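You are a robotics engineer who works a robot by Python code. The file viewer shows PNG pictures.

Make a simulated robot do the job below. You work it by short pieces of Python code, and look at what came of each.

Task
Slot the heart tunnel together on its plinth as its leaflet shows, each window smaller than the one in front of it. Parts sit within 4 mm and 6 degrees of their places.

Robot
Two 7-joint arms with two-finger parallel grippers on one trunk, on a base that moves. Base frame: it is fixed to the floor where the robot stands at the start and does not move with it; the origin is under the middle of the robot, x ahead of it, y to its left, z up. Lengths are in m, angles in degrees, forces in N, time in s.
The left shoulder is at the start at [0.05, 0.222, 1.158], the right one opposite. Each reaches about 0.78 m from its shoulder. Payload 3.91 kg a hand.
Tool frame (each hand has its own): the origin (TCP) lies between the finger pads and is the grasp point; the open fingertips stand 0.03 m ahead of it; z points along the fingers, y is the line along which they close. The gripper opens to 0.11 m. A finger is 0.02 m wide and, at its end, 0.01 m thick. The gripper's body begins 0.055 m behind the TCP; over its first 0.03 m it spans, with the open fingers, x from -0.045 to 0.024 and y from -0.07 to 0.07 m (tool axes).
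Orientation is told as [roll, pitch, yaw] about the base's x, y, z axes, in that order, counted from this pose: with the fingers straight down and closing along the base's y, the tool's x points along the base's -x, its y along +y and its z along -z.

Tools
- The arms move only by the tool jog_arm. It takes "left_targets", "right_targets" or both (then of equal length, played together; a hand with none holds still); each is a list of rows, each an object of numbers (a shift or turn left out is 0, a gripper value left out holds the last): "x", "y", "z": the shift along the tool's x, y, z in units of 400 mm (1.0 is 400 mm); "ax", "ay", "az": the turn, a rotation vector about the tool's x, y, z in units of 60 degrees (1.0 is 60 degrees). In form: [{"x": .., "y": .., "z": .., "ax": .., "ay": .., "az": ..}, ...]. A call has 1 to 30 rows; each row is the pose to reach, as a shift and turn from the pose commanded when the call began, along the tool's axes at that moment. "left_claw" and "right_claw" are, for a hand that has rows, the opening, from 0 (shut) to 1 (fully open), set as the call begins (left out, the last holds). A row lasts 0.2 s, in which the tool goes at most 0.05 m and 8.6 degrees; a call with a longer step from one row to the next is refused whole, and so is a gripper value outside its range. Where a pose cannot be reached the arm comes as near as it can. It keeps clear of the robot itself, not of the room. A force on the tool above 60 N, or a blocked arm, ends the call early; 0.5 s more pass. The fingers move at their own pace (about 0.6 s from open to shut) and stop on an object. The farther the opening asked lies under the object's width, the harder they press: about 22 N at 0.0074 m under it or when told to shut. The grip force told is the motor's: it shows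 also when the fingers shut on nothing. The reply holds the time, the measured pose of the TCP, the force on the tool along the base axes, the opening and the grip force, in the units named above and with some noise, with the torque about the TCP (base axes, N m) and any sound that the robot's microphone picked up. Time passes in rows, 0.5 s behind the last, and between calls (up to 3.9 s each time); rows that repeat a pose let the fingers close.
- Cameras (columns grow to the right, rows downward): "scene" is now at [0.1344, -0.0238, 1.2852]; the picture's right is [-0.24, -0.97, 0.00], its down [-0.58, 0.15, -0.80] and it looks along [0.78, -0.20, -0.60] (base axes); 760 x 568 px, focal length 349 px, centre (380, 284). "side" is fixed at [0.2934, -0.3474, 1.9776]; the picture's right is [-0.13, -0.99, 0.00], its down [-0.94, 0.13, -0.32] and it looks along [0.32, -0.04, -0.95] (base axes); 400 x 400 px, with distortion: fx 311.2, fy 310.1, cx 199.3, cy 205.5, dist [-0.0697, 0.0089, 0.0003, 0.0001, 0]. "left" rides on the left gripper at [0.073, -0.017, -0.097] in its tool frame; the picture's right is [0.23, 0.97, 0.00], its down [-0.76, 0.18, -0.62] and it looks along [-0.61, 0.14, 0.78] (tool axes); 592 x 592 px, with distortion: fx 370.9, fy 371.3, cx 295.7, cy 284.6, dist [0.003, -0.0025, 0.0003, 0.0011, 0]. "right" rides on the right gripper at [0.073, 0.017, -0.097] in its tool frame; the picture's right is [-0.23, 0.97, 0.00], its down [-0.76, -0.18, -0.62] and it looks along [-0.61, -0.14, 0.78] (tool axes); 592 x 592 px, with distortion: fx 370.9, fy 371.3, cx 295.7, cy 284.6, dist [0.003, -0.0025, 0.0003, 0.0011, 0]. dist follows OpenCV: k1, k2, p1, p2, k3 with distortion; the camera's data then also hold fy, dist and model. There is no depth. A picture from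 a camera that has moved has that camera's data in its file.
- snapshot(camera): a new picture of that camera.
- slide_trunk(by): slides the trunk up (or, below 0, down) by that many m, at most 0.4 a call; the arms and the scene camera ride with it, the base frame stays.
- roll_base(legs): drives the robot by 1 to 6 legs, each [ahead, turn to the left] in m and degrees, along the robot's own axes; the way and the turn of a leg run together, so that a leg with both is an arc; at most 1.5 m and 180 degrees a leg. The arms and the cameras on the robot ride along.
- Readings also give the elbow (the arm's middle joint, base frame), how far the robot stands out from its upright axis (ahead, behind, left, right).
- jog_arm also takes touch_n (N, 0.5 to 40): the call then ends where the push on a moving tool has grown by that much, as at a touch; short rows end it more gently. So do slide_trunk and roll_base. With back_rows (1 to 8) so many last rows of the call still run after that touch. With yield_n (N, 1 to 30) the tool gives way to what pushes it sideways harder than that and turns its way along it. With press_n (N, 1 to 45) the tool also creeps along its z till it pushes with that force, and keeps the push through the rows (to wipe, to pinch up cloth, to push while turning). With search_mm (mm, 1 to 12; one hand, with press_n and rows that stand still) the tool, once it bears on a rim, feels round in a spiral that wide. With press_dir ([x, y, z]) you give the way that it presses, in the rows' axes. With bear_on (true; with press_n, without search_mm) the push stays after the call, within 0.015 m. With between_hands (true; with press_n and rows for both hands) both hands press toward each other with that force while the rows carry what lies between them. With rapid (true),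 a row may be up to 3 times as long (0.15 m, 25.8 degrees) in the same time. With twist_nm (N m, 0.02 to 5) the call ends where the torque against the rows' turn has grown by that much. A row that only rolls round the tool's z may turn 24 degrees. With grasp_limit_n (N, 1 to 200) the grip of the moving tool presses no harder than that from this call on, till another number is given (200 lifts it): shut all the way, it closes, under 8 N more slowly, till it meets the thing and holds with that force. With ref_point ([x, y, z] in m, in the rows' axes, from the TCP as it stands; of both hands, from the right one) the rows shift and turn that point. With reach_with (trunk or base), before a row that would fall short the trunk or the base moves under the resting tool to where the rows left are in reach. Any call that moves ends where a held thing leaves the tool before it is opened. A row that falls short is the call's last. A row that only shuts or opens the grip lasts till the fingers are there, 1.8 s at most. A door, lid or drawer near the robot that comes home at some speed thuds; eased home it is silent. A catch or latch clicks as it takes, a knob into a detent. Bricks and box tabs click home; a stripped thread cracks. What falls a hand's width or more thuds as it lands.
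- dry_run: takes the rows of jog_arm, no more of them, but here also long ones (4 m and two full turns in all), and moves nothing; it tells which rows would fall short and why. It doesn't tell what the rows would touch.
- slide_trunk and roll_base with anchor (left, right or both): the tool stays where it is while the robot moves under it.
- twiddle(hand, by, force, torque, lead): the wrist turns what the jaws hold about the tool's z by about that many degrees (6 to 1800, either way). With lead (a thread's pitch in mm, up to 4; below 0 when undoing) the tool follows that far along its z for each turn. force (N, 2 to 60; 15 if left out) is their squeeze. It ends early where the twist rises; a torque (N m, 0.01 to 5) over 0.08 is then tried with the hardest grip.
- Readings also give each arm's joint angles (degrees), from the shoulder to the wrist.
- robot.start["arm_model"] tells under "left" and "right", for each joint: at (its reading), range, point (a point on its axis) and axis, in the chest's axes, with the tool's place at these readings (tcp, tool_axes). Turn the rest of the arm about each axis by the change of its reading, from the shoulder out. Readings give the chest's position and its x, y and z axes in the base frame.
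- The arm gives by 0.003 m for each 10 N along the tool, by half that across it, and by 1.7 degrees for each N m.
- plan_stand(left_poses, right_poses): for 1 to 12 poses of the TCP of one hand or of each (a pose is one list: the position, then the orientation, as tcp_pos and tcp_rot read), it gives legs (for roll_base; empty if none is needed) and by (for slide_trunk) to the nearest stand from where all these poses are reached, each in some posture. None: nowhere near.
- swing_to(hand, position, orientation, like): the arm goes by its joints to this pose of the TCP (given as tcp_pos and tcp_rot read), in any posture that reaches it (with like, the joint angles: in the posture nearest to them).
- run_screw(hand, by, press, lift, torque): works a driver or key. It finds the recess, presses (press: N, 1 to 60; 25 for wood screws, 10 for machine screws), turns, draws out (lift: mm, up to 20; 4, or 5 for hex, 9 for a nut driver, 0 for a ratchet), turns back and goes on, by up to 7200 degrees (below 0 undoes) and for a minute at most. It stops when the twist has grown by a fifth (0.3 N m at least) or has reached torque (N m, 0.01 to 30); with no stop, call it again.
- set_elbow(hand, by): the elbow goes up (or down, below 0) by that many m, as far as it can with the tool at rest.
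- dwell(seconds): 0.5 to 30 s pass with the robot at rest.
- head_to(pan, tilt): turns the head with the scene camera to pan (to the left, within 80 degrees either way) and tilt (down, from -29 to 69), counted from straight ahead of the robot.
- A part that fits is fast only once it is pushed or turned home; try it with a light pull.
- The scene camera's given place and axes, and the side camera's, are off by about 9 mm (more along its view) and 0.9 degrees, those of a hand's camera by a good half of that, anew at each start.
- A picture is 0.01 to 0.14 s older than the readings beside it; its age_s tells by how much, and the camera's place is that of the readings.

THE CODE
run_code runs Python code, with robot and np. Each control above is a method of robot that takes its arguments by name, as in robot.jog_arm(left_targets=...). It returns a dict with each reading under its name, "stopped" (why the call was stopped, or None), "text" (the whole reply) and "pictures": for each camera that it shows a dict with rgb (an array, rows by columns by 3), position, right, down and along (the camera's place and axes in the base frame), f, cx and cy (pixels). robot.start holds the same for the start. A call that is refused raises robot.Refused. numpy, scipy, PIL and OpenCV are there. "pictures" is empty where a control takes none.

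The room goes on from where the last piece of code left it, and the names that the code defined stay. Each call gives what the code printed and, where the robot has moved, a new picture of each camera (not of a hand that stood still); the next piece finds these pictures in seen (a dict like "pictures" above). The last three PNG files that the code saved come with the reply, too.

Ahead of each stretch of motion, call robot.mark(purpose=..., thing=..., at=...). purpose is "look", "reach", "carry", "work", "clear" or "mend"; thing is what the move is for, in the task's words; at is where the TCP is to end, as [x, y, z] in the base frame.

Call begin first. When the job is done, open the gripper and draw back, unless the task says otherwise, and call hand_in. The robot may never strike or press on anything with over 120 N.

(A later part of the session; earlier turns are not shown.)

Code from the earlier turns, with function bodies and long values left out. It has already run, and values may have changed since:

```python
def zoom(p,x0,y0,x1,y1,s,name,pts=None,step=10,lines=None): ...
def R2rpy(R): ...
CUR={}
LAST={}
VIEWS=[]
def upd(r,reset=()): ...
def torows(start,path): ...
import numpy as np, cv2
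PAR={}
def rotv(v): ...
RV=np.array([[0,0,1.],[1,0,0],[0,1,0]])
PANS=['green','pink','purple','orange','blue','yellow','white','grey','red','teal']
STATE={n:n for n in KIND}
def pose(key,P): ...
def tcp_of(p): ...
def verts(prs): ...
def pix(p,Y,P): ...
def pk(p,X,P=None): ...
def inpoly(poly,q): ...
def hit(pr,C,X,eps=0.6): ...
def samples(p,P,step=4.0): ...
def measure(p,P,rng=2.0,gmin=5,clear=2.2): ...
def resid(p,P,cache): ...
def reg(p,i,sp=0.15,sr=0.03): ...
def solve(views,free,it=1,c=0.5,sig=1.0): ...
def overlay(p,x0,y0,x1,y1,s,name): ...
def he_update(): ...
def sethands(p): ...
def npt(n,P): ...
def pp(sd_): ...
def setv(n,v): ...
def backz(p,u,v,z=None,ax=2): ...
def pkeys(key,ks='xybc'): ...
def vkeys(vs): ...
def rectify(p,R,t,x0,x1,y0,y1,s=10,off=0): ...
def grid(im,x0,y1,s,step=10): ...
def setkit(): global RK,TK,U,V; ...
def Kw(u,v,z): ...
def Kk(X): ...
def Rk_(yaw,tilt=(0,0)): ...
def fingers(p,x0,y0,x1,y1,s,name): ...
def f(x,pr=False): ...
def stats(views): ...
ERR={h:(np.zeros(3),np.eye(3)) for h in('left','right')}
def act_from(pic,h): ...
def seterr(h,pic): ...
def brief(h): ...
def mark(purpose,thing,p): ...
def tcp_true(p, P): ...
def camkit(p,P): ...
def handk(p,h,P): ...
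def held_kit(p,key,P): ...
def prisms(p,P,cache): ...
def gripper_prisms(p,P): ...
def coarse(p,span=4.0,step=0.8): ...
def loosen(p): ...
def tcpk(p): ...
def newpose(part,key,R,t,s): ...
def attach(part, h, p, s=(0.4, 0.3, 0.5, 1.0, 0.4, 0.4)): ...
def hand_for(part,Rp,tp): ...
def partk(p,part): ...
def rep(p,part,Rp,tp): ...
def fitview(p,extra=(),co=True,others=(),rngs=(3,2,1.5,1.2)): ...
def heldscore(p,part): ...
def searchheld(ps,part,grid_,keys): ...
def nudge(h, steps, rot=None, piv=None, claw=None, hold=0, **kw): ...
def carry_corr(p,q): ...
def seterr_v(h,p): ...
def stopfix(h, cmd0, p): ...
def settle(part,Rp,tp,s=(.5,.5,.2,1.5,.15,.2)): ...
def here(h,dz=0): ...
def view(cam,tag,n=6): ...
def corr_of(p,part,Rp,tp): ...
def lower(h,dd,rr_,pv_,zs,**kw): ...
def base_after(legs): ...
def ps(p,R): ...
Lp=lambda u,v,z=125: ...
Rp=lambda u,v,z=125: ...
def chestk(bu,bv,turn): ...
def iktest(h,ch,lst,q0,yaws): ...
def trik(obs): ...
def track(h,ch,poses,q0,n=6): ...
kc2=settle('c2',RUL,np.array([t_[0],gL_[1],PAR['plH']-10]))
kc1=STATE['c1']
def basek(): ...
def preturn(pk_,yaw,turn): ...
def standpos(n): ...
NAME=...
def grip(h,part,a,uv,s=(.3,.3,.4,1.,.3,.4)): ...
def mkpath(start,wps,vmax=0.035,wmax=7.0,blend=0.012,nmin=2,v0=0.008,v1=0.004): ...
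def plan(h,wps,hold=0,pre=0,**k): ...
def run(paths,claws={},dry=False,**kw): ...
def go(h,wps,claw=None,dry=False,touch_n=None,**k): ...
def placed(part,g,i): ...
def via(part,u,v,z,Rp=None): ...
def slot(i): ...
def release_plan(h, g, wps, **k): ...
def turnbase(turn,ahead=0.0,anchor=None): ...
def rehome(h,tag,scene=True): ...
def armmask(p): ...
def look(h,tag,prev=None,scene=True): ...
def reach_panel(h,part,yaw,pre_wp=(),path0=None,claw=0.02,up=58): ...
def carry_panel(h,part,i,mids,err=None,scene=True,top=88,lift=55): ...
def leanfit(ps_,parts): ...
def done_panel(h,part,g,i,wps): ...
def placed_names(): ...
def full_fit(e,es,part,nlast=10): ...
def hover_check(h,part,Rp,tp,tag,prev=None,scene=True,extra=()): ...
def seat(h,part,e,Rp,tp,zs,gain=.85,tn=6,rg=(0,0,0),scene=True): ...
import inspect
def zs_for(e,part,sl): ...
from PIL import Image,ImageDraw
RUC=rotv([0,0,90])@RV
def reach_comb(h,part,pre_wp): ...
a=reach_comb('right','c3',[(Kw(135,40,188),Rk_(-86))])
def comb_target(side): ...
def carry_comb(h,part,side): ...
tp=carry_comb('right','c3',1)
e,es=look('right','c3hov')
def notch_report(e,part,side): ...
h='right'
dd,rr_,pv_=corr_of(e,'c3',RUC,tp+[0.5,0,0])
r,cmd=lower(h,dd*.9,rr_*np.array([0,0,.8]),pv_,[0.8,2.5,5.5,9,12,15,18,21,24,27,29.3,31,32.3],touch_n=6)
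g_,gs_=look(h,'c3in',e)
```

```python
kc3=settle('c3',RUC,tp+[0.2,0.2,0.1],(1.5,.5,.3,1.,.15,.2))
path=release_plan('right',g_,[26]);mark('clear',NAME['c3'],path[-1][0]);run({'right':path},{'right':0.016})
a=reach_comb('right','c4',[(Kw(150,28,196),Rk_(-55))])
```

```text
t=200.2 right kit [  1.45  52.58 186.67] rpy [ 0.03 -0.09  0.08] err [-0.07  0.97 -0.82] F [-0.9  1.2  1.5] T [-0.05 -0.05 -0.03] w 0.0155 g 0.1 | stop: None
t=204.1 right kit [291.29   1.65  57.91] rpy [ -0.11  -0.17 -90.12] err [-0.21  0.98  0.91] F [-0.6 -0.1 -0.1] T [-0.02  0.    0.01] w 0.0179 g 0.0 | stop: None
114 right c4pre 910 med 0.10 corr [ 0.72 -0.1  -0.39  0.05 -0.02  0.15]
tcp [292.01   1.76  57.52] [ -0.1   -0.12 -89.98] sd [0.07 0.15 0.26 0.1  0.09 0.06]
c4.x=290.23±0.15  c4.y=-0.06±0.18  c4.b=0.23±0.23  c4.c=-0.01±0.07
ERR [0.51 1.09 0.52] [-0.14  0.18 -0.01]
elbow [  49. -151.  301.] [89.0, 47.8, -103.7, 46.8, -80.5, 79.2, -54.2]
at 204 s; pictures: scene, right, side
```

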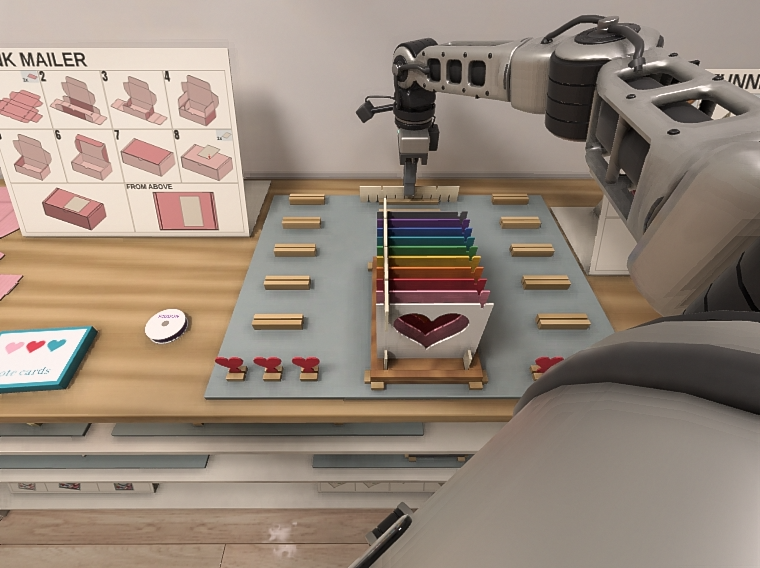

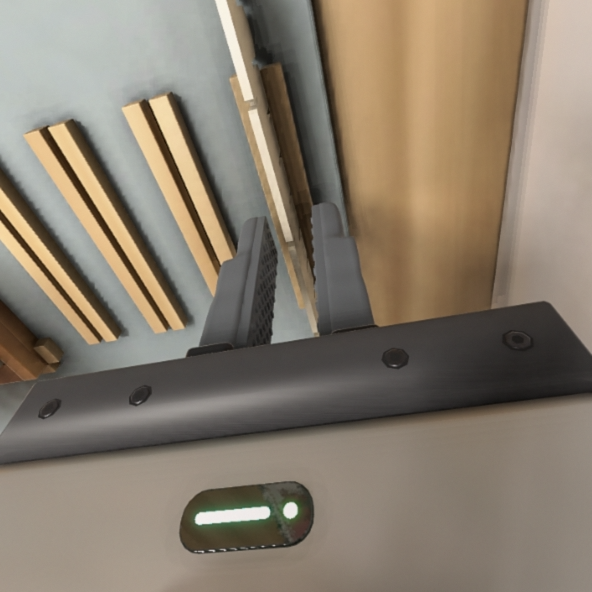

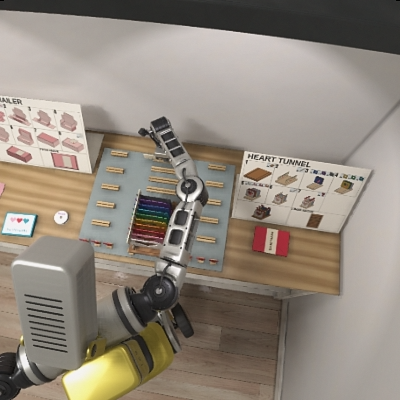

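```python
a2,key=grip('right','c4',a,np.array([PAR['c4.x']+.1,PAR['c4.y']]))
def carry_comb(h,part,side):
    N=comb_target(side);tp=np.array([(slot(5)[0]+slot(6)[0])/2,N[:,1].mean(),104.0]);mark('carry',NAME[part],via(part,*tp,Rp=RUC)[0])
    u0=PAR[part+'.x'];ERR[h]=(RK@np.array([-.7,-.5,0])/1000,ERR[h][1])
    wp=[here(h,32),via(part,u0-55,side*10,156,Rp=rotv([0,0,22])@RV),via(part,tp[0]+5,tp[1],167,Rp=RUC),via(part,tp[0]+.8,tp[1],134.5,Rp=RUC)]
    path=plan(h,wp,v0=.0015,v1=.002,blend=.012);t=robot.dry_run(**{h+'_targets':torows(CUR[h],path)})['text'];print(len(path),t)
    assert t.startswith('every row') and len(path)<=30,t
    run({h:path});return tp
ERR0=ERR['right']
# keep the lift straight up: the expected arm error is blended in only along the way
def carry_comb2(h,part,side,err):
    N=comb_target(side);tp=np.array([(slot(5)[0]+slot(6)[0])/2,N[:,1].mean(),104.0]);mark('carry',NAME[part],via(part,*tp,Rp=RUC)[0])
    u0=PAR[part+'.x'];ERR[h]=(RK@np.array(err)/1000,ERR[h][1])
    wp=[here(h,32),via(part,u0-55,side*10,156,Rp=rotv([0,0,22])@RV),via(part,tp[0]+5,tp[1],167,Rp=RUC),via(part,tp[0]+.8,tp[1],134.5,Rp=RUC)]
    path=plan(h,wp,v0=.0015,v1=.002,blend=.012);t=robot.dry_run(**{h+'_targets':torows(CUR[h],path)})['text'];print(len(path),t)
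    assert t.startswith('every row') and len(path)<=30,t
    run({h:path});return tp
tp=carry_comb2('right','c4',-1,[-.7,-.5,0])
e,es=look('right','c4hov');full_fit(e,es,'c4');seterr_v('right',e);print(tp);rep(e,'c4',RUC,tp);notch_report(e,'c4',-1)
```

```text
centre by [-1.68 -1.82  0.  ]
t=204.8 right kit [289.16  -0.74  58.5 ] rpy [  0.07  -0.13 -89.88] err [-0.66  0.41  1.5 ] F [0.8 0.1 0.5] T [ 0.01 -0.05  0.03] w 0.0025 g 22.2 | stop: None
115 right c4grip 737 med 0.12 corr [ 1.08  0.1  -0.85  0.04  0.03 -0.06]
tcp [290.17  -0.34  57.65] [  0.02  -0.1  -89.94] sd [0.08 0.16 0.29 0.1  0.09 0.06]
115 right c4grip 859 med 0.11 corr [ 1.05  0.1  -1.06  0.04  0.09 -0.05]
tcp [290.14  -0.34  57.44] [ -0.03  -0.11 -89.94] sd [0.08 0.16 0.3  0.1  0.09 0.06]
c4_115@right.x=0.47±0.26  c4_115@right.y=-0.15±0.15  c4_115@right.z=57.64±0.39  c4_115@right.a=0.14±0.23  c4_115@right.b=-0.05±0.28  c4_115@right.c=0.03±0.09
ERR [0.32 0.81 0.44] [-0.14  0.11  0.03]
22 every row is in reach
t=209.8 right kit [  0.29 -50.46 192.53] rpy [ 0.25 -0.12  0.19] err [-1.75 -0.18  0.39] F [-0.   0.1  0.5] T [0.   0.02 0.02] w 0.0025 g 22.2 | stop: None
lean {'grey': -0.2, 'purple': 0.4, 'blue': 0.1, 'teal': -0.05, 'green': 0.1, 'yellow': 0.25, 'orange': 0.25, 'red': 0.1, 'pink': 0.25}
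116 right c4hov 1847 med 0.14 corr [ 0.63 -0.51  0.06  0.01 -0.02 -0.04]
117 scene c4hov 1466 med 0.18 corr [-0.25 -0.26  0.14 -0.01 -0.04  0.01]
tcp [  1.04 -50.76 192.59] [ 0.27 -0.13  0.15]
c4_115@right.x=0.12±0.18  c4_115@right.y=-0.02±0.11  c4_115@right.z=57.48±0.36  c4_115@right.a=-0.19±0.15  c4_115@right.b=0.13±0.23  c4_115@right.c=0.06±0.09
placed {'grey': [80.94, -0.23, 20.03, 0.17], 'purple': [62.82, -0.27, 20.04, 0.24], 'blue': [45.1, -0.24, 20.03, 0.02], 'teal': [27.72, 0.01, 20.03, -0.19], 'green': [9.73, 0.07, 20.02, -0.19], 'yellow': [-8.54, 0.03, 20.03, 0.03], 'orange': [-26.73, 0.07, 20.04, 0.04], 'red': [-44.55, 0.04, 20.03, -0.18], 'pink': [-62.65, 0.05, 20.03, 0.03]}
ERR [-1.   -0.48  0.45] [-0.01  0.03  0.15]
[  0.1348 -50.7849 104.    ]
c4 c4hov origin-target [ 0.92  0.27 31.1 ] rot [0.46 0.1  0.09]
['grey', 'purple', 'blue', 'teal', 'green', 'yellow', 'orange', 'red', 'pink', 'white']
du [-0.83 -0.83 -0.93 -0.67 -0.63 -0.48 -0.64 -0.84 -0.56 -0.05]
dv [-0.78 -0.82 -0.76 -0.51 -0.44 -0.44 -0.34 -0.36 -0.31 -0.14]
h  [-12.91 -12.94 -12.98 -13.03 -13.08 -13.1  -13.1  -13.15 -13.17 -13.18]
at 210 s; pictures: scene, right, side
```

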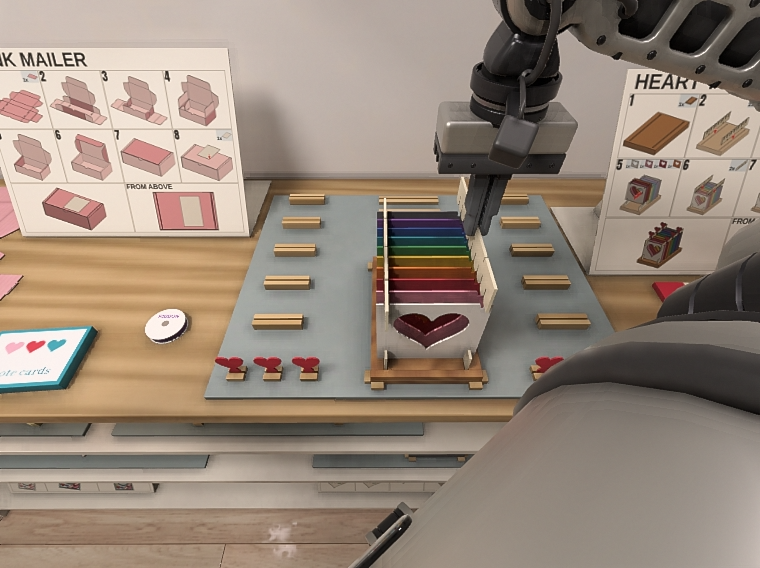

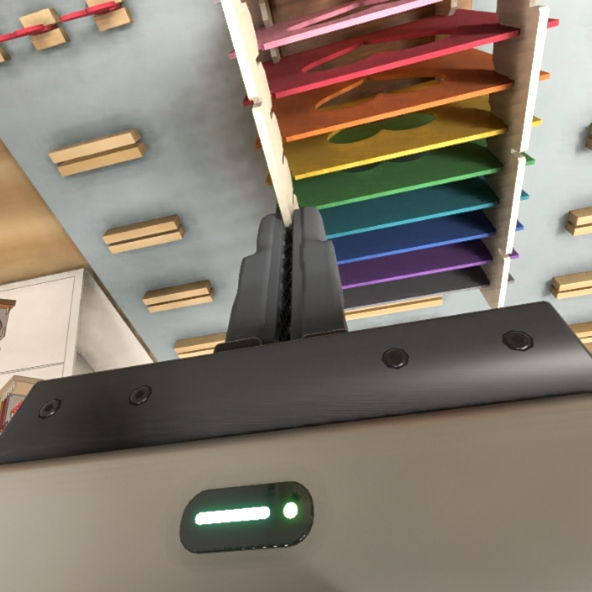

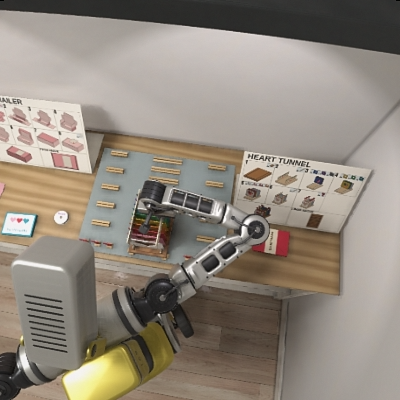

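```python
h='right'
dd,rr_,pv_=corr_of(e,'c4',RUC,tp+[0.2,0,0])
r,cmd=lower(h,dd*.85,rr_*np.array([0,0,.8]),pv_,[1,3,6,9.5,12.5,15.5,18.5,21.5,24.5,27.5,29.9,31.6,32.8],touch_n=6)
g_,gs_=look(h,'c4in',e);full_fit(g_,gs_,'c4');rep(g_,'c4',RUC,tp)
if r['stopped']: stopfix(h,cmd,g_)
notch_report(g_,'c4',-1)
```

```text
t=212.7 right kit [  1.06 -51.14 161.82] rpy [ 0.3 -0.2  0. ] err [-0.38 -0.62  2.48] F [0.1 0.2 2.3] T [-0.01  0.03  0.04] w 0.0025 g 22.4 | stop: None
lean {'purple': 0.25, 'blue': 0.1, 'teal': -0.2, 'green': -0.2, 'yellow': -0.2, 'orange': -0.05, 'red': -0.05, 'pink': -0.05}
118 right c4in 1507 med 0.11 corr [-1.37  1.15 -0.8  -0.04  0.3  -0.06]
119 scene c4in 1359 med 0.18 corr [-0.33  0.01 -0.18 -0.02 -0.05 -0.  ]
tcp [ -0.59 -50.43 161.02] [ 0.18  0.08 -0.06]
c4_115@right.x=0.21±0.22  c4_115@right.y=-0.01±0.12  c4_115@right.z=57.39±0.37  c4_115@right.a=-0.17±0.17  c4_115@right.b=0.19±0.25  c4_115@right.c=0.06±0.09
placed {'purple': [62.83, -0.2, 20.04, 0.29], 'blue': [45.1, -0.15, 20.04, 0.22], 'teal': [27.73, 0.12, 20.03, -0.06], 'green': [9.75, 0.2, 20.02, -0.02], 'yellow': [-8.53, 0.27, 20.04, 0.17], 'orange': [-26.77, 0.26, 20.04, 0.32], 'red': [-44.78, 0.27, 20.04, 0.36], 'pink': [-62.72, 0.32, 20.06, 0.36]}
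c4 c4in origin-target [-1.02  0.53 -0.37] rot [ 0.35  0.37 -0.12]
['grey', 'purple', 'blue', 'teal', 'green', 'yellow', 'orange', 'red', 'pink', 'white']
du [0.97 1.06 1.24 1.37 1.48 1.53 1.59 1.65 1.7  1.75]
dv [-0.52 -0.56 -0.53 -0.32 -0.31 -0.26 -0.29 -0.29 -0.28 -0.47]
h  [18.96 18.84 18.73 18.6  18.46 18.36 18.25 18.15 18.05 17.92]
at 213 s; pictures: scene, right, side
```

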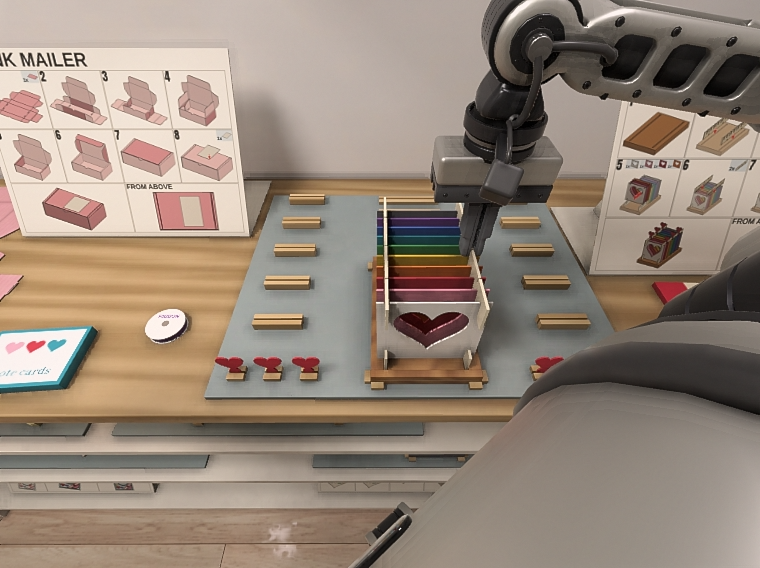

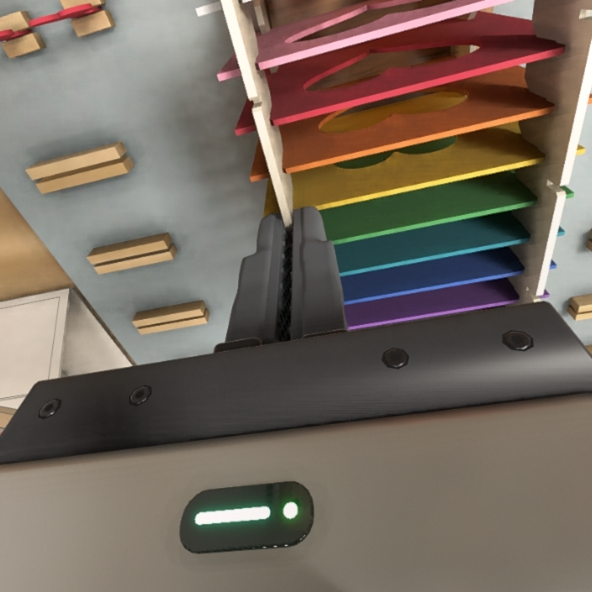

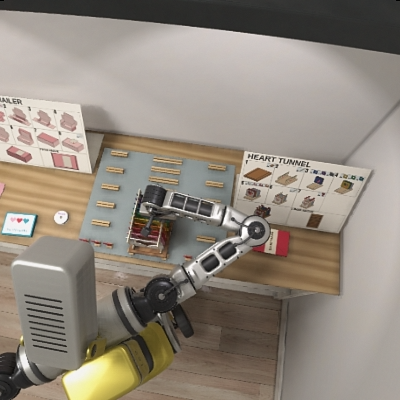

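```python
kc4=settle('c4',RUC,tp+[0.0,0.2,0.1],(1.5,.5,.3,1.,.15,.2))
path=release_plan('right',g_,[40]);mark('clear',NAME['c4'],path[-1][0]);run({'right':path},{'right':0.016})
print(NAME['h3'],{k:round(float(v),2) for k,v in PAR.items() if k[0]=='h' and k[1].isdigit()})
mark('reach',NAME['h3'],Kw(-95,-157,51))
turnbase(-25)
r=robot.head_to(pan=-12,tilt=50);upd(r)
p,q=look('right','turn12');pl,_=look('left','turn12',scene=False)
fitview(p,others=[q]);R,t=tcp_true(p,PAR);CUR['right']=(t/1000,R);ERR['right']=(np.zeros(3),np.eye(3))
print(robot.start['arm_model']['right'].keys() if hasattr(robot.start['arm_model']['right'],'keys') else robot.start['arm_model']['right'])
```

```text
t=214.6 right kit [ -0.43 -49.89 202.16] rpy [ 0.31 -0.16 -0.  ] err [-1.87  0.63  1.65] F [0.  0.3 0. ] T [ 0.01  0.01 -0.01] w 0.0159 g 0.0 | stop: None
heart {'h0.x': -94.91, 'h0.y': 243.86, 'h0.z': 0.0, 'h0.a': 0.0, 'h0.b': 0.25, 'h0.c': -0.0, 'h1.x': -94.78, 'h1.y': 196.87, 'h1.z': 0.0, 'h1.a': 0.0, 'h1.b': 0.07, 'h1.c': 0.01, 'h2.x': -94.86, 'h2.y': 149.76, 'h2.z': 0.0, 'h2.a': 0.0, 'h2.b': 0.16, 'h2.c': -0.01, 'h3.x': -94.88, 'h3.y': -150.25, 'h3.z': 0.0, 'h3.a': 0.0, 'h3.b': 0.36, 'h3.c': 0.01, 'h4.x': -94.93, 'h4.y': -196.98, 'h4.z': 0.0, 'h4.a': 0.0, 'h4.b': 0.39, 'h4.c': 0.01, 'h5.x': -94.94, 'h5.y': -244.07, 'h5.z': 0.0, 'h5.a': 0.0, 'h5.b': 0.38, 'h5.c': 0.02}
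t=216.4 left kit [-121.36  368.95  233.38] rpy [  0.2    0.2  138.44] err [0. 0. 1.] F [0.7 0.2 0.3] T [-0.03 -0.02 -0.04] w 0.0079 g 0.1 | stop: None
t=216.4 right kit [ -72.77 -218.55  201.88] rpy [  0.4   -0.1  -24.86] err [0. 0. 1.] F [0.  0.2 0.8] T [-0.06 -0.03  0.04] w 0.0159 g 0.1 | stop: None
base (array([-419.8601,   32.7249]), np.float64(12.84034859495801)) [123.4, 63.4, -105.9, 116.9, -70.3, 96.0, -1.8] [107.7, 86.7, -87.9, 133.6, -75.5, 103.1, -93.9]
120 right turn12 740 med 0.39 corr [ 0.13 -0.07 -1.23 -0.29 -0.21 -0.11]
121 scene turn12 1728 med 0.15 corr [ 0.15  0.14  0.08 -0.03 -0.01 -0.  ]
tcp [ -72.93 -218.39  200.18] [  0.33  -0.5  -24.81] sd [0.26 0.41 0.31 0.11 0.09 0.05]
dict_keys(['at', 'range', 'point', 'axis', 'slides', 'tcp', 'tool_axes'])
at 218 s; pictures: scene, right, left, side
```

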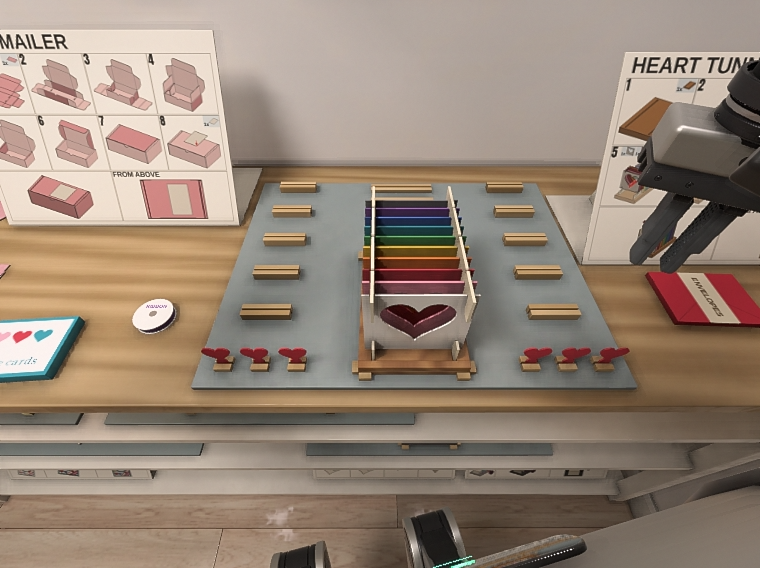

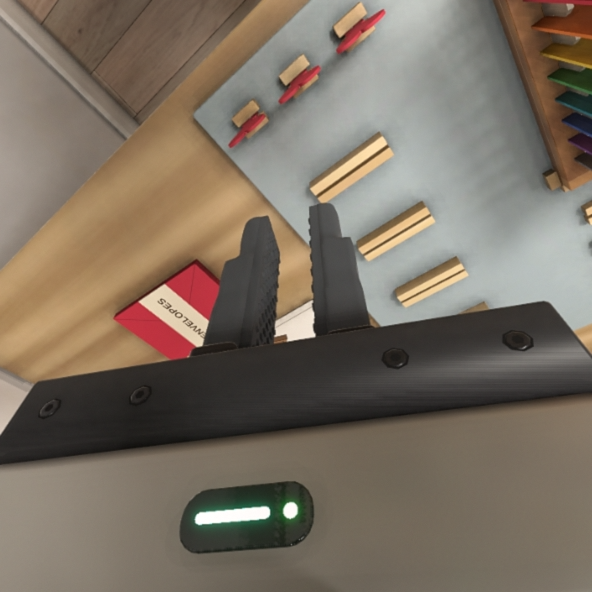

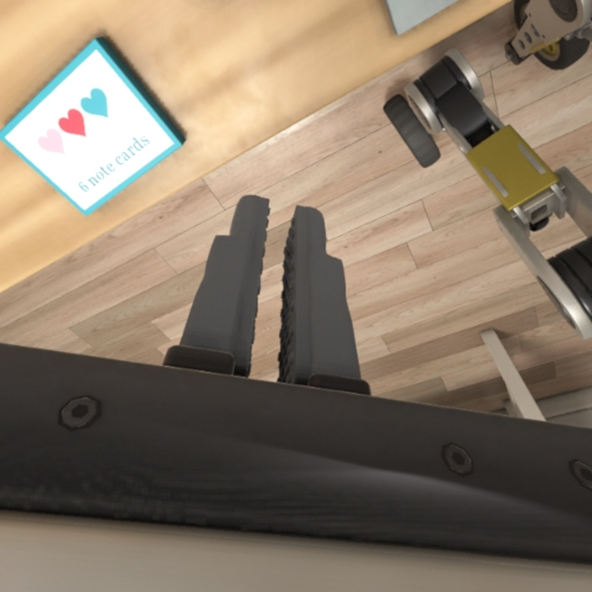

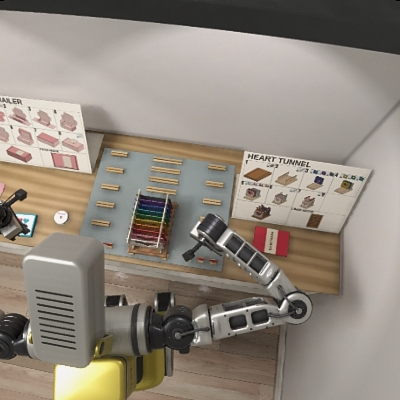

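```python
print([(v['id'],v['cam'],v['tag']) for v in VIEWS[:78]])
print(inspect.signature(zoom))
v=VIEWS[87]
Image.fromarray(v['rgb'][90:290,590:760]).resize((170*5,200*5),Image.LANCZOS).save('a.png')
overlay(p,200,0,592,200,3,'b.png')
overlay(q,480,320,660,400,6,'c.png')
print(robot.start['arm_model']['right']['range'])
```

```text
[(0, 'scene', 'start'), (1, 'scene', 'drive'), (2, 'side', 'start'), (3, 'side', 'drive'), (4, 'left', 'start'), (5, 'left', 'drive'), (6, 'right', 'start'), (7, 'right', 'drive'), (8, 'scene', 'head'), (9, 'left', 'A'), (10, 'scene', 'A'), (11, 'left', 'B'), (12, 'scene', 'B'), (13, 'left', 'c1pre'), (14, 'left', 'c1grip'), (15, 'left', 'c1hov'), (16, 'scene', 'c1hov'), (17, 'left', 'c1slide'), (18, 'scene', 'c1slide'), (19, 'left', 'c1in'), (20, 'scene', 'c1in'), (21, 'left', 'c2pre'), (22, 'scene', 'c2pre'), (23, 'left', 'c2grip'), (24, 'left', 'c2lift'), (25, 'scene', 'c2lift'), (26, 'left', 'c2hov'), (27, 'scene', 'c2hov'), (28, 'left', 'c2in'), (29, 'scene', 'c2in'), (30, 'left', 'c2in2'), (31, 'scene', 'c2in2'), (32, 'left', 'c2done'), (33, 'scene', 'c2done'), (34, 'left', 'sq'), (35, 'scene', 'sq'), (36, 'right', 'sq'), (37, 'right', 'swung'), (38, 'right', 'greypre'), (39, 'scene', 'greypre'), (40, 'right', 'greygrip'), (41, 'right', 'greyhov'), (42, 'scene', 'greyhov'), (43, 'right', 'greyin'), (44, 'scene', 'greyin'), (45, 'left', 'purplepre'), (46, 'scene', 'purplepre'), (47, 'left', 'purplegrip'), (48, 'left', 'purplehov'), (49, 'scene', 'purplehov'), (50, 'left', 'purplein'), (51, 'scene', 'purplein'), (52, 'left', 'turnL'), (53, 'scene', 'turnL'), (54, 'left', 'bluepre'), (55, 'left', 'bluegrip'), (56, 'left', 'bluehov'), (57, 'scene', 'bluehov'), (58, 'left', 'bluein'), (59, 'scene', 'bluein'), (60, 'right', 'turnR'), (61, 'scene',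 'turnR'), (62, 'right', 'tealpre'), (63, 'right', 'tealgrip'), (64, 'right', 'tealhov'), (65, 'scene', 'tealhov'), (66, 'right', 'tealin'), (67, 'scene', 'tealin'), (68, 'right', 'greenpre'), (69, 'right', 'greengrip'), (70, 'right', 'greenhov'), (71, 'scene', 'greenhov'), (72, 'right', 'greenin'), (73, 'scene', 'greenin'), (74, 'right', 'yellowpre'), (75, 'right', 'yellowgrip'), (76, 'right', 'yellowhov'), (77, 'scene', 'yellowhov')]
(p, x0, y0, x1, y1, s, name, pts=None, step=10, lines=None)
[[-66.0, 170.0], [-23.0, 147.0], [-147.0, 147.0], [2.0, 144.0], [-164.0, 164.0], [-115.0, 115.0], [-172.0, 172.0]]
at 218 s; pictures: a.png, b.png, c.png
```

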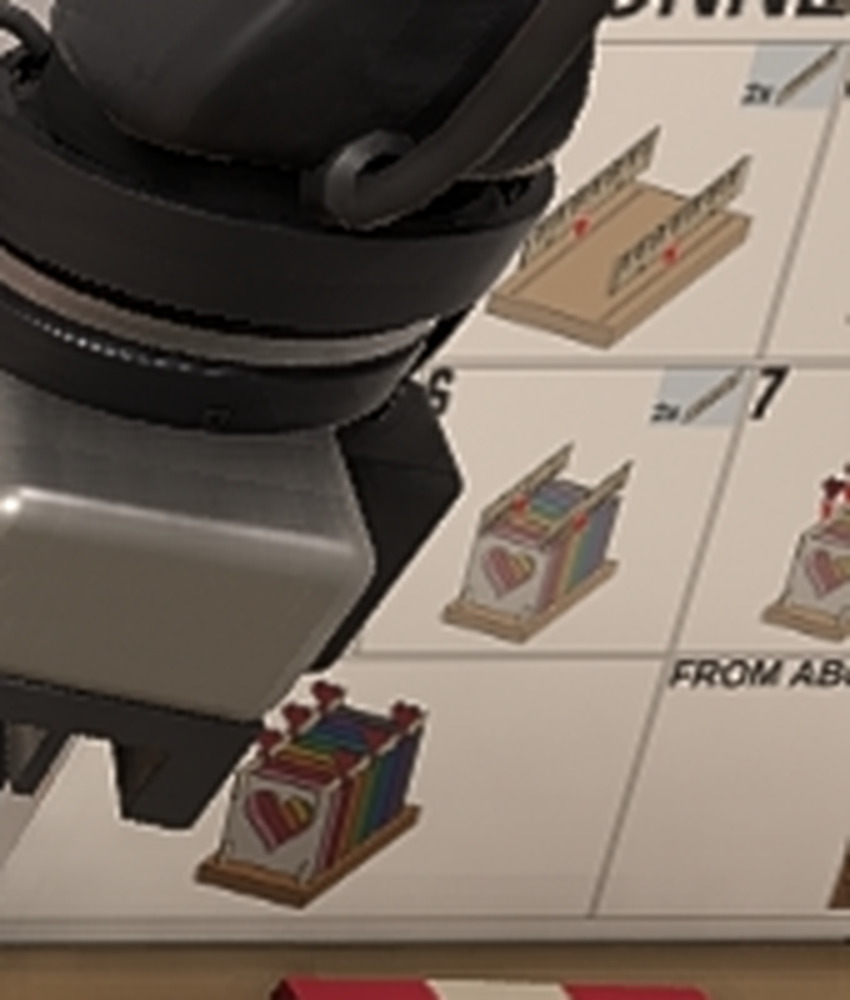

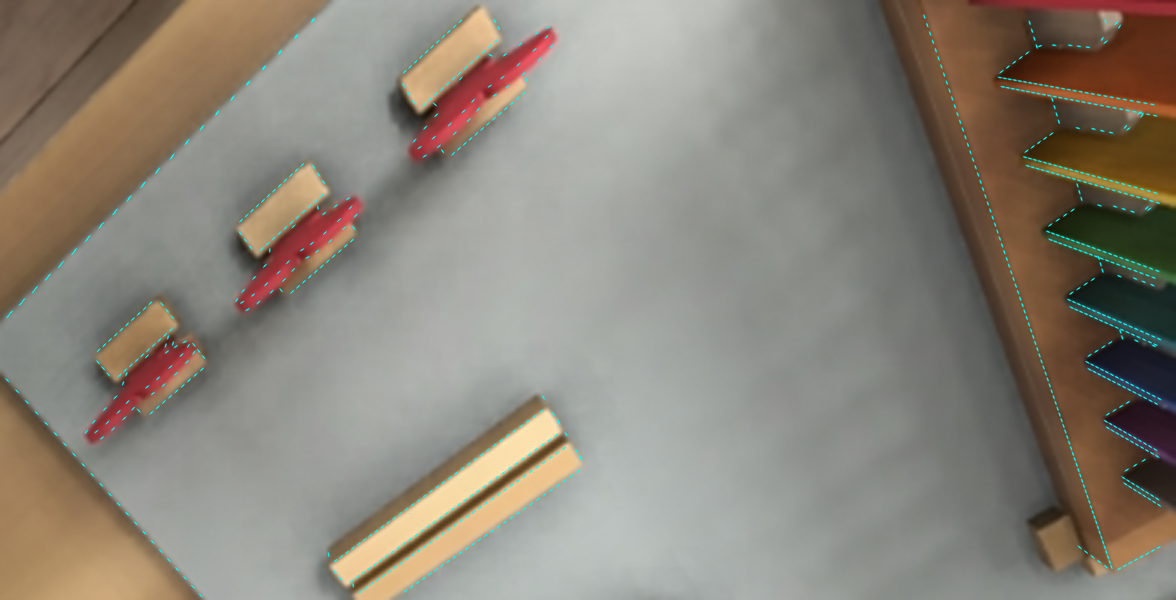

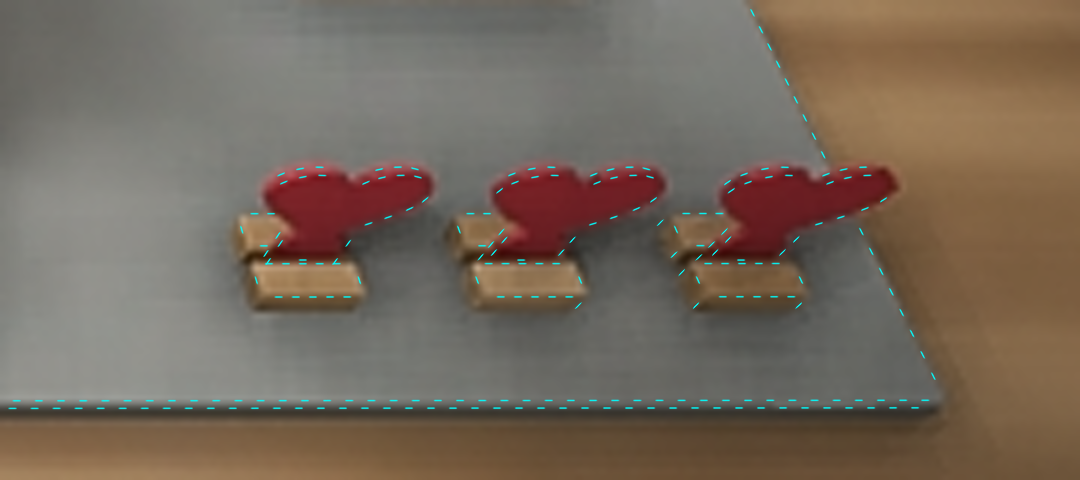

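```python
TILT=15.0
def RH(h): return Rk_(-90,(TILT,0)) if h=='right' else Rk_(90,(-TILT,0))
def sgn(h): return -1 if h=='right' else 1
def heart_tcp(h,part): return np.array([PAR[part+'.x']+.1,PAR[part+'.y']+sgn(h)*30*np.sin(np.radians(TILT)),24+30*np.cos(np.radians(TILT))])
def heart_path(h,part,pre_wp=()):
    tg=heart_tcp(h,part)
    return plan(h,list(pre_wp)+[(Kw(*(tg+[0,sgn(h)*6,48])),RH(h)),(Kw(*tg),RH(h))],v1=.002,blend=.01),tg
def heart_pre(h,part):
    a,s=look(h,part+'pre');fitview(a,pkeys(part),others=[s]);seterr_v(h,a);print('want',heart_tcp(h,part).round(2),'elbow',Kk(LAST[h+'_elbow']).round(0),LAST[h+'_joint angles']);return a
def reach_heart(h,part,pre_wp=()):
    path,tg=heart_path(h,part,pre_wp);mark('reach',NAME[part],Kw(*tg))
    t=robot.dry_run(**{h+'_targets':torows(CUR[h],path)})['text'];assert t.startswith('every row'),t
    run({h:path},{h:0.016});return heart_pre(h,part)
a=reach_heart('right','h3')
overlay(a,180,60,420,300,4,'a.png')
```

```text
t=220.9 right kit [ -95.63 -158.49   54.03] rpy [ -0.3   15.06 -89.85] err [-0.85 -0.48  1.05] F [-0.3  0.5  0. ] T [-0.04 -0.    0.  ] w 0.0159 g 0.1 | stop: None
123 right h3pre 154 med 0.31 corr [ 1.63 -0.37 -0.11 -0.04 -0.07  0.29]
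124 scene h3pre 1460 med 0.17 corr [ 0.13  0.1   0.13 -0.04 -0.   -0.  ]
tcp [ -93.96 -158.38   53.92] [ -0.21  15.04 -89.54] sd [0.2  0.24 0.23 0.21 0.21 0.07]
h3.x=-93.91±0.44  h3.y=-150.66±0.50  h3.b=-0.54±0.64  h3.c=0.16±0.36
ERR [ 0.81 -0.37  0.94] [0.04 0.21 0.52]
want [ -93.81 -158.42   52.98] elbow [-226. -455.  302.] [83.8, 87.4, -101.9, 139.1, -97.0, 64.9, -26.4]
at 221 s; pictures: scene, right, side, a.png
```

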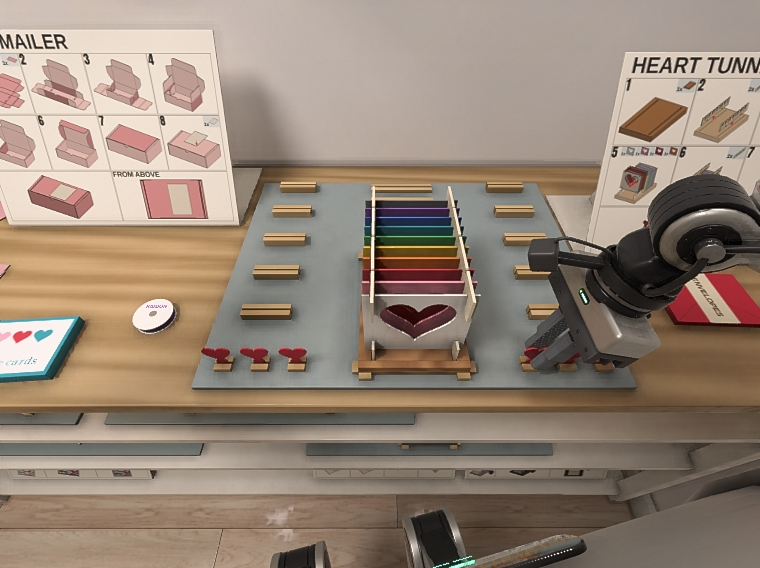

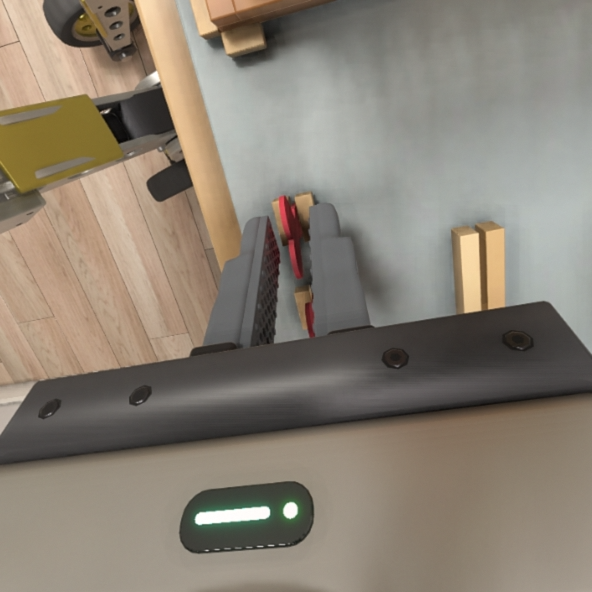

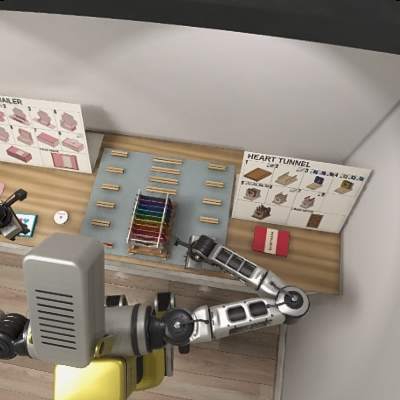

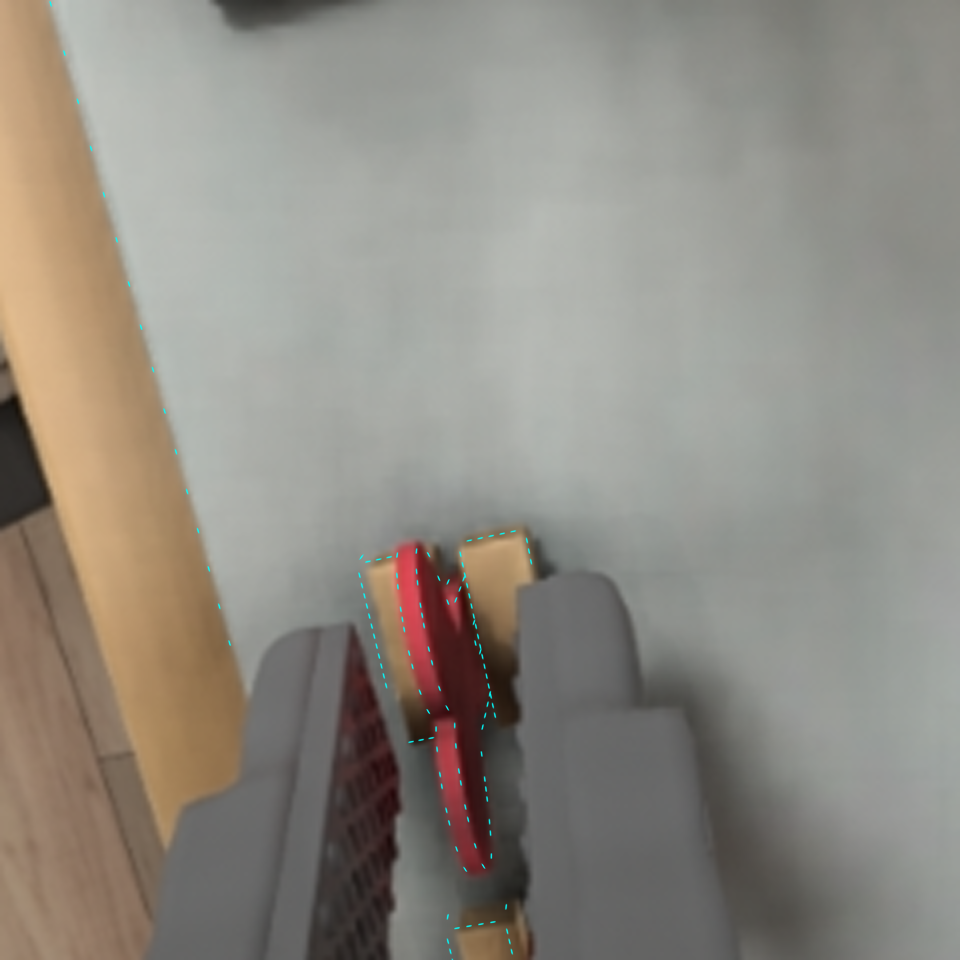

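```python
def hslot(side,k):
    key=kc3 if side>0 else kc4;R_,t_=pose(key,PAR);s=np.sign(R_[0,0])
    top=R_@np.array([s*k*PAR['hp'],PAR['ucH'],0])+t_;return top-[0,0,PAR['hsD']+PAR['hD']]
HP=[]
def fit_all(e,es,part):
    coarse(e);fitq=[e]+([es] if es else [])
    for rng in(3,2):
        for q in fitq: measure(q,PAR,rng)
        solve(fitq,vkeys(fitq),c=rng/3)
    names=placed_names();names=[n for n in names if n in PANS]
    vis=[n for n in names if np.sum(e['all']['name']==n)>25]
    ex=(pkeys(STATE[part],'xyzabc') if part else [])+sum([pkeys(STATE[n],'xyzabc') for n in names],[])+sum([pkeys(k,'xyzabc') for k in [kc1,kc2,kc3,kc4]+HP],[])
    for rng in(3,2,1.5,1.2):
        for q in fitq: measure(q,PAR,rng)
        sd=solve(fitq,vkeys(fitq)+ex,c=rng/3)
    stats(fitq);R,t=tcpk(e);print('tcp',t.round(2),R2rpy(R).round(2))
    if part: pp({k:sd[k] for k in pkeys(STATE[part],'xyzabc')})
    print('leans',[round(float(PAR[STATE[n]+'.b']),2) for n in names])
    for k in [kc3,kc4]+HP: print(k,np.array([PAR[k+'.'+c] for c in 'xyzabc']).round(2),'sd',np.array([sd[k+'.'+c] for c in 'xyz']).round(2))
def carry_heart(h,part,k,err=None):
    s=sgn(h);tp=hslot(s,k);mark('carry',NAME[part],via(part,*tp)[0])
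    ERR[h]=(ERR[h][0]*.3 if err is None else RK@np.array(err)/1000,ERR[h][1])
    wp=[here(h,22),via(part,(-95+tp[0])/2-10,s*118,150),via(part,tp[0],tp[1]+s*3,163),via(part,tp[0],tp[1],144)]
    path=plan(h,wp,v0=.0015,v1=.002,blend=.009);t=robot.dry_run(**{h+'_targets':torows(CUR[h],path)})['text'];print(len(path),t)
    assert t.startswith('every row') and len(path)<=30,t
    run({h:path})
    e,es=look(h,part+'hov');fit_all(e,es,part);seterr_v(h,e);tp=hslot(s,k);print('slot',tp.round(2));rep(e,part,RV,tp);return e,es,tp
print(hslot(-1,1),placed_names())
a2,key=grip('right','h3',a,np.array([PAR['h3.x']+33*np.radians(PAR['h3.b']),heart_tcp('right','h3')[1]]),s=(.5,.2,.5,.5,.7,.5))
e,es,tp=carry_heart('right','h3',1,err=[0,0,0.3])
overlay(e,180,60,420,300,4,'a.png');overlay(es,400,150,540,290,7,'b.png')
```

```text
[ 54.1601 -50.5849 124.639 ] ['grey', 'purple', 'blue', 'teal', 'green', 'yellow', 'orange', 'red', 'pink', 'white']
centre by [-0.25 -0.04  0.  ]
t=221.9 right kit [ -95.69 -158.52   54.12] rpy [ -0.28  15.07 -89.85] err [-0.66 -0.47  1.14] F [-0.9  0.  -0.1] T [ 0.03  0.01 -0.01] w 0.0011 g 21.6 | stop: None
125 right h3grip 102 med 0.34 corr [ 1.77 -0.5   0.02  0.    0.02  0.29]
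tcp [ -93.85 -158.49   54.14] [ -0.3   15.06 -89.56] sd [0.23 0.26 0.24 0.22 0.22 0.07]
125 right h3grip 113 med 0.32 corr [ 1.78 -0.51  0.01  0.01  0.02  0.29]
tcp [ -93.84 -158.49   54.13] [ -0.3   15.07 -89.56] sd [0.23 0.26 0.24 0.22 0.22 0.07]
h3_125@right.x=-6.48±0.42  h3_125@right.y=-0.04±0.17  h3_125@right.z=54.28±0.48  h3_125@right.a=-0.13±0.36  h3_125@right.b=0.00±0.64  h3_125@right.c=-0.10±0.44
ERR [ 1.2  -0.44  1.15] [0.07 0.29 0.51]
15 every row is in reach
t=225.3 right kit [ 54.53 -59.78 198.38] rpy [ -0.21  15.09 -90.35] err [ 0.2  -1.35  0.58] F [ 0.6 -0.3  0.5] T [-0.02 -0.01  0.03] w 0.0011 g 21.9 | stop: None
126 right h3hov 2156 med 0.15 corr [ 0.42 -0.37  0.02  0.08  0.08 -0.02]
127 scene h3hov 1726 med 0.15 corr [ 0.04  0.04 -0.12 -0.03 -0.03 -0.  ]
tcp [ 55.04 -60.02 198.41] [ -0.31  15.14 -90.4 ]
h3_125@right.x=-6.53±0.38  h3_125@right.y=-0.04±0.18  h3_125@right.z=54.25±0.42  h3_125@right.a=-0.12±0.36  h3_125@right.b=0.01±0.62  h3_125@right.c=-0.09±0.45
leans [0.13, 0.18, 0.24, -0.16, -0.19, -0.06, 0.06, 0.06, 0.11, 0.16]
c3_114 [  0.29  51.1  104.09   0.07   0.     0.07] sd [0.28 0.18 0.27]
c4_120 [  0.34 -50.61 104.1   -0.03   0.     0.04] sd [0.22 0.16 0.25]
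ERR [ 0.71 -1.59  0.6 ] [0.15 0.44 0.26]
slot [ 54.37 -50.55 124.64]
h3 h3hov origin-target [ 0.39 -1.61 19.7 ] rot [ 0.09  0.16 -0.26]
at 225 s; pictures: scene, right, side, a.png, b.png
```

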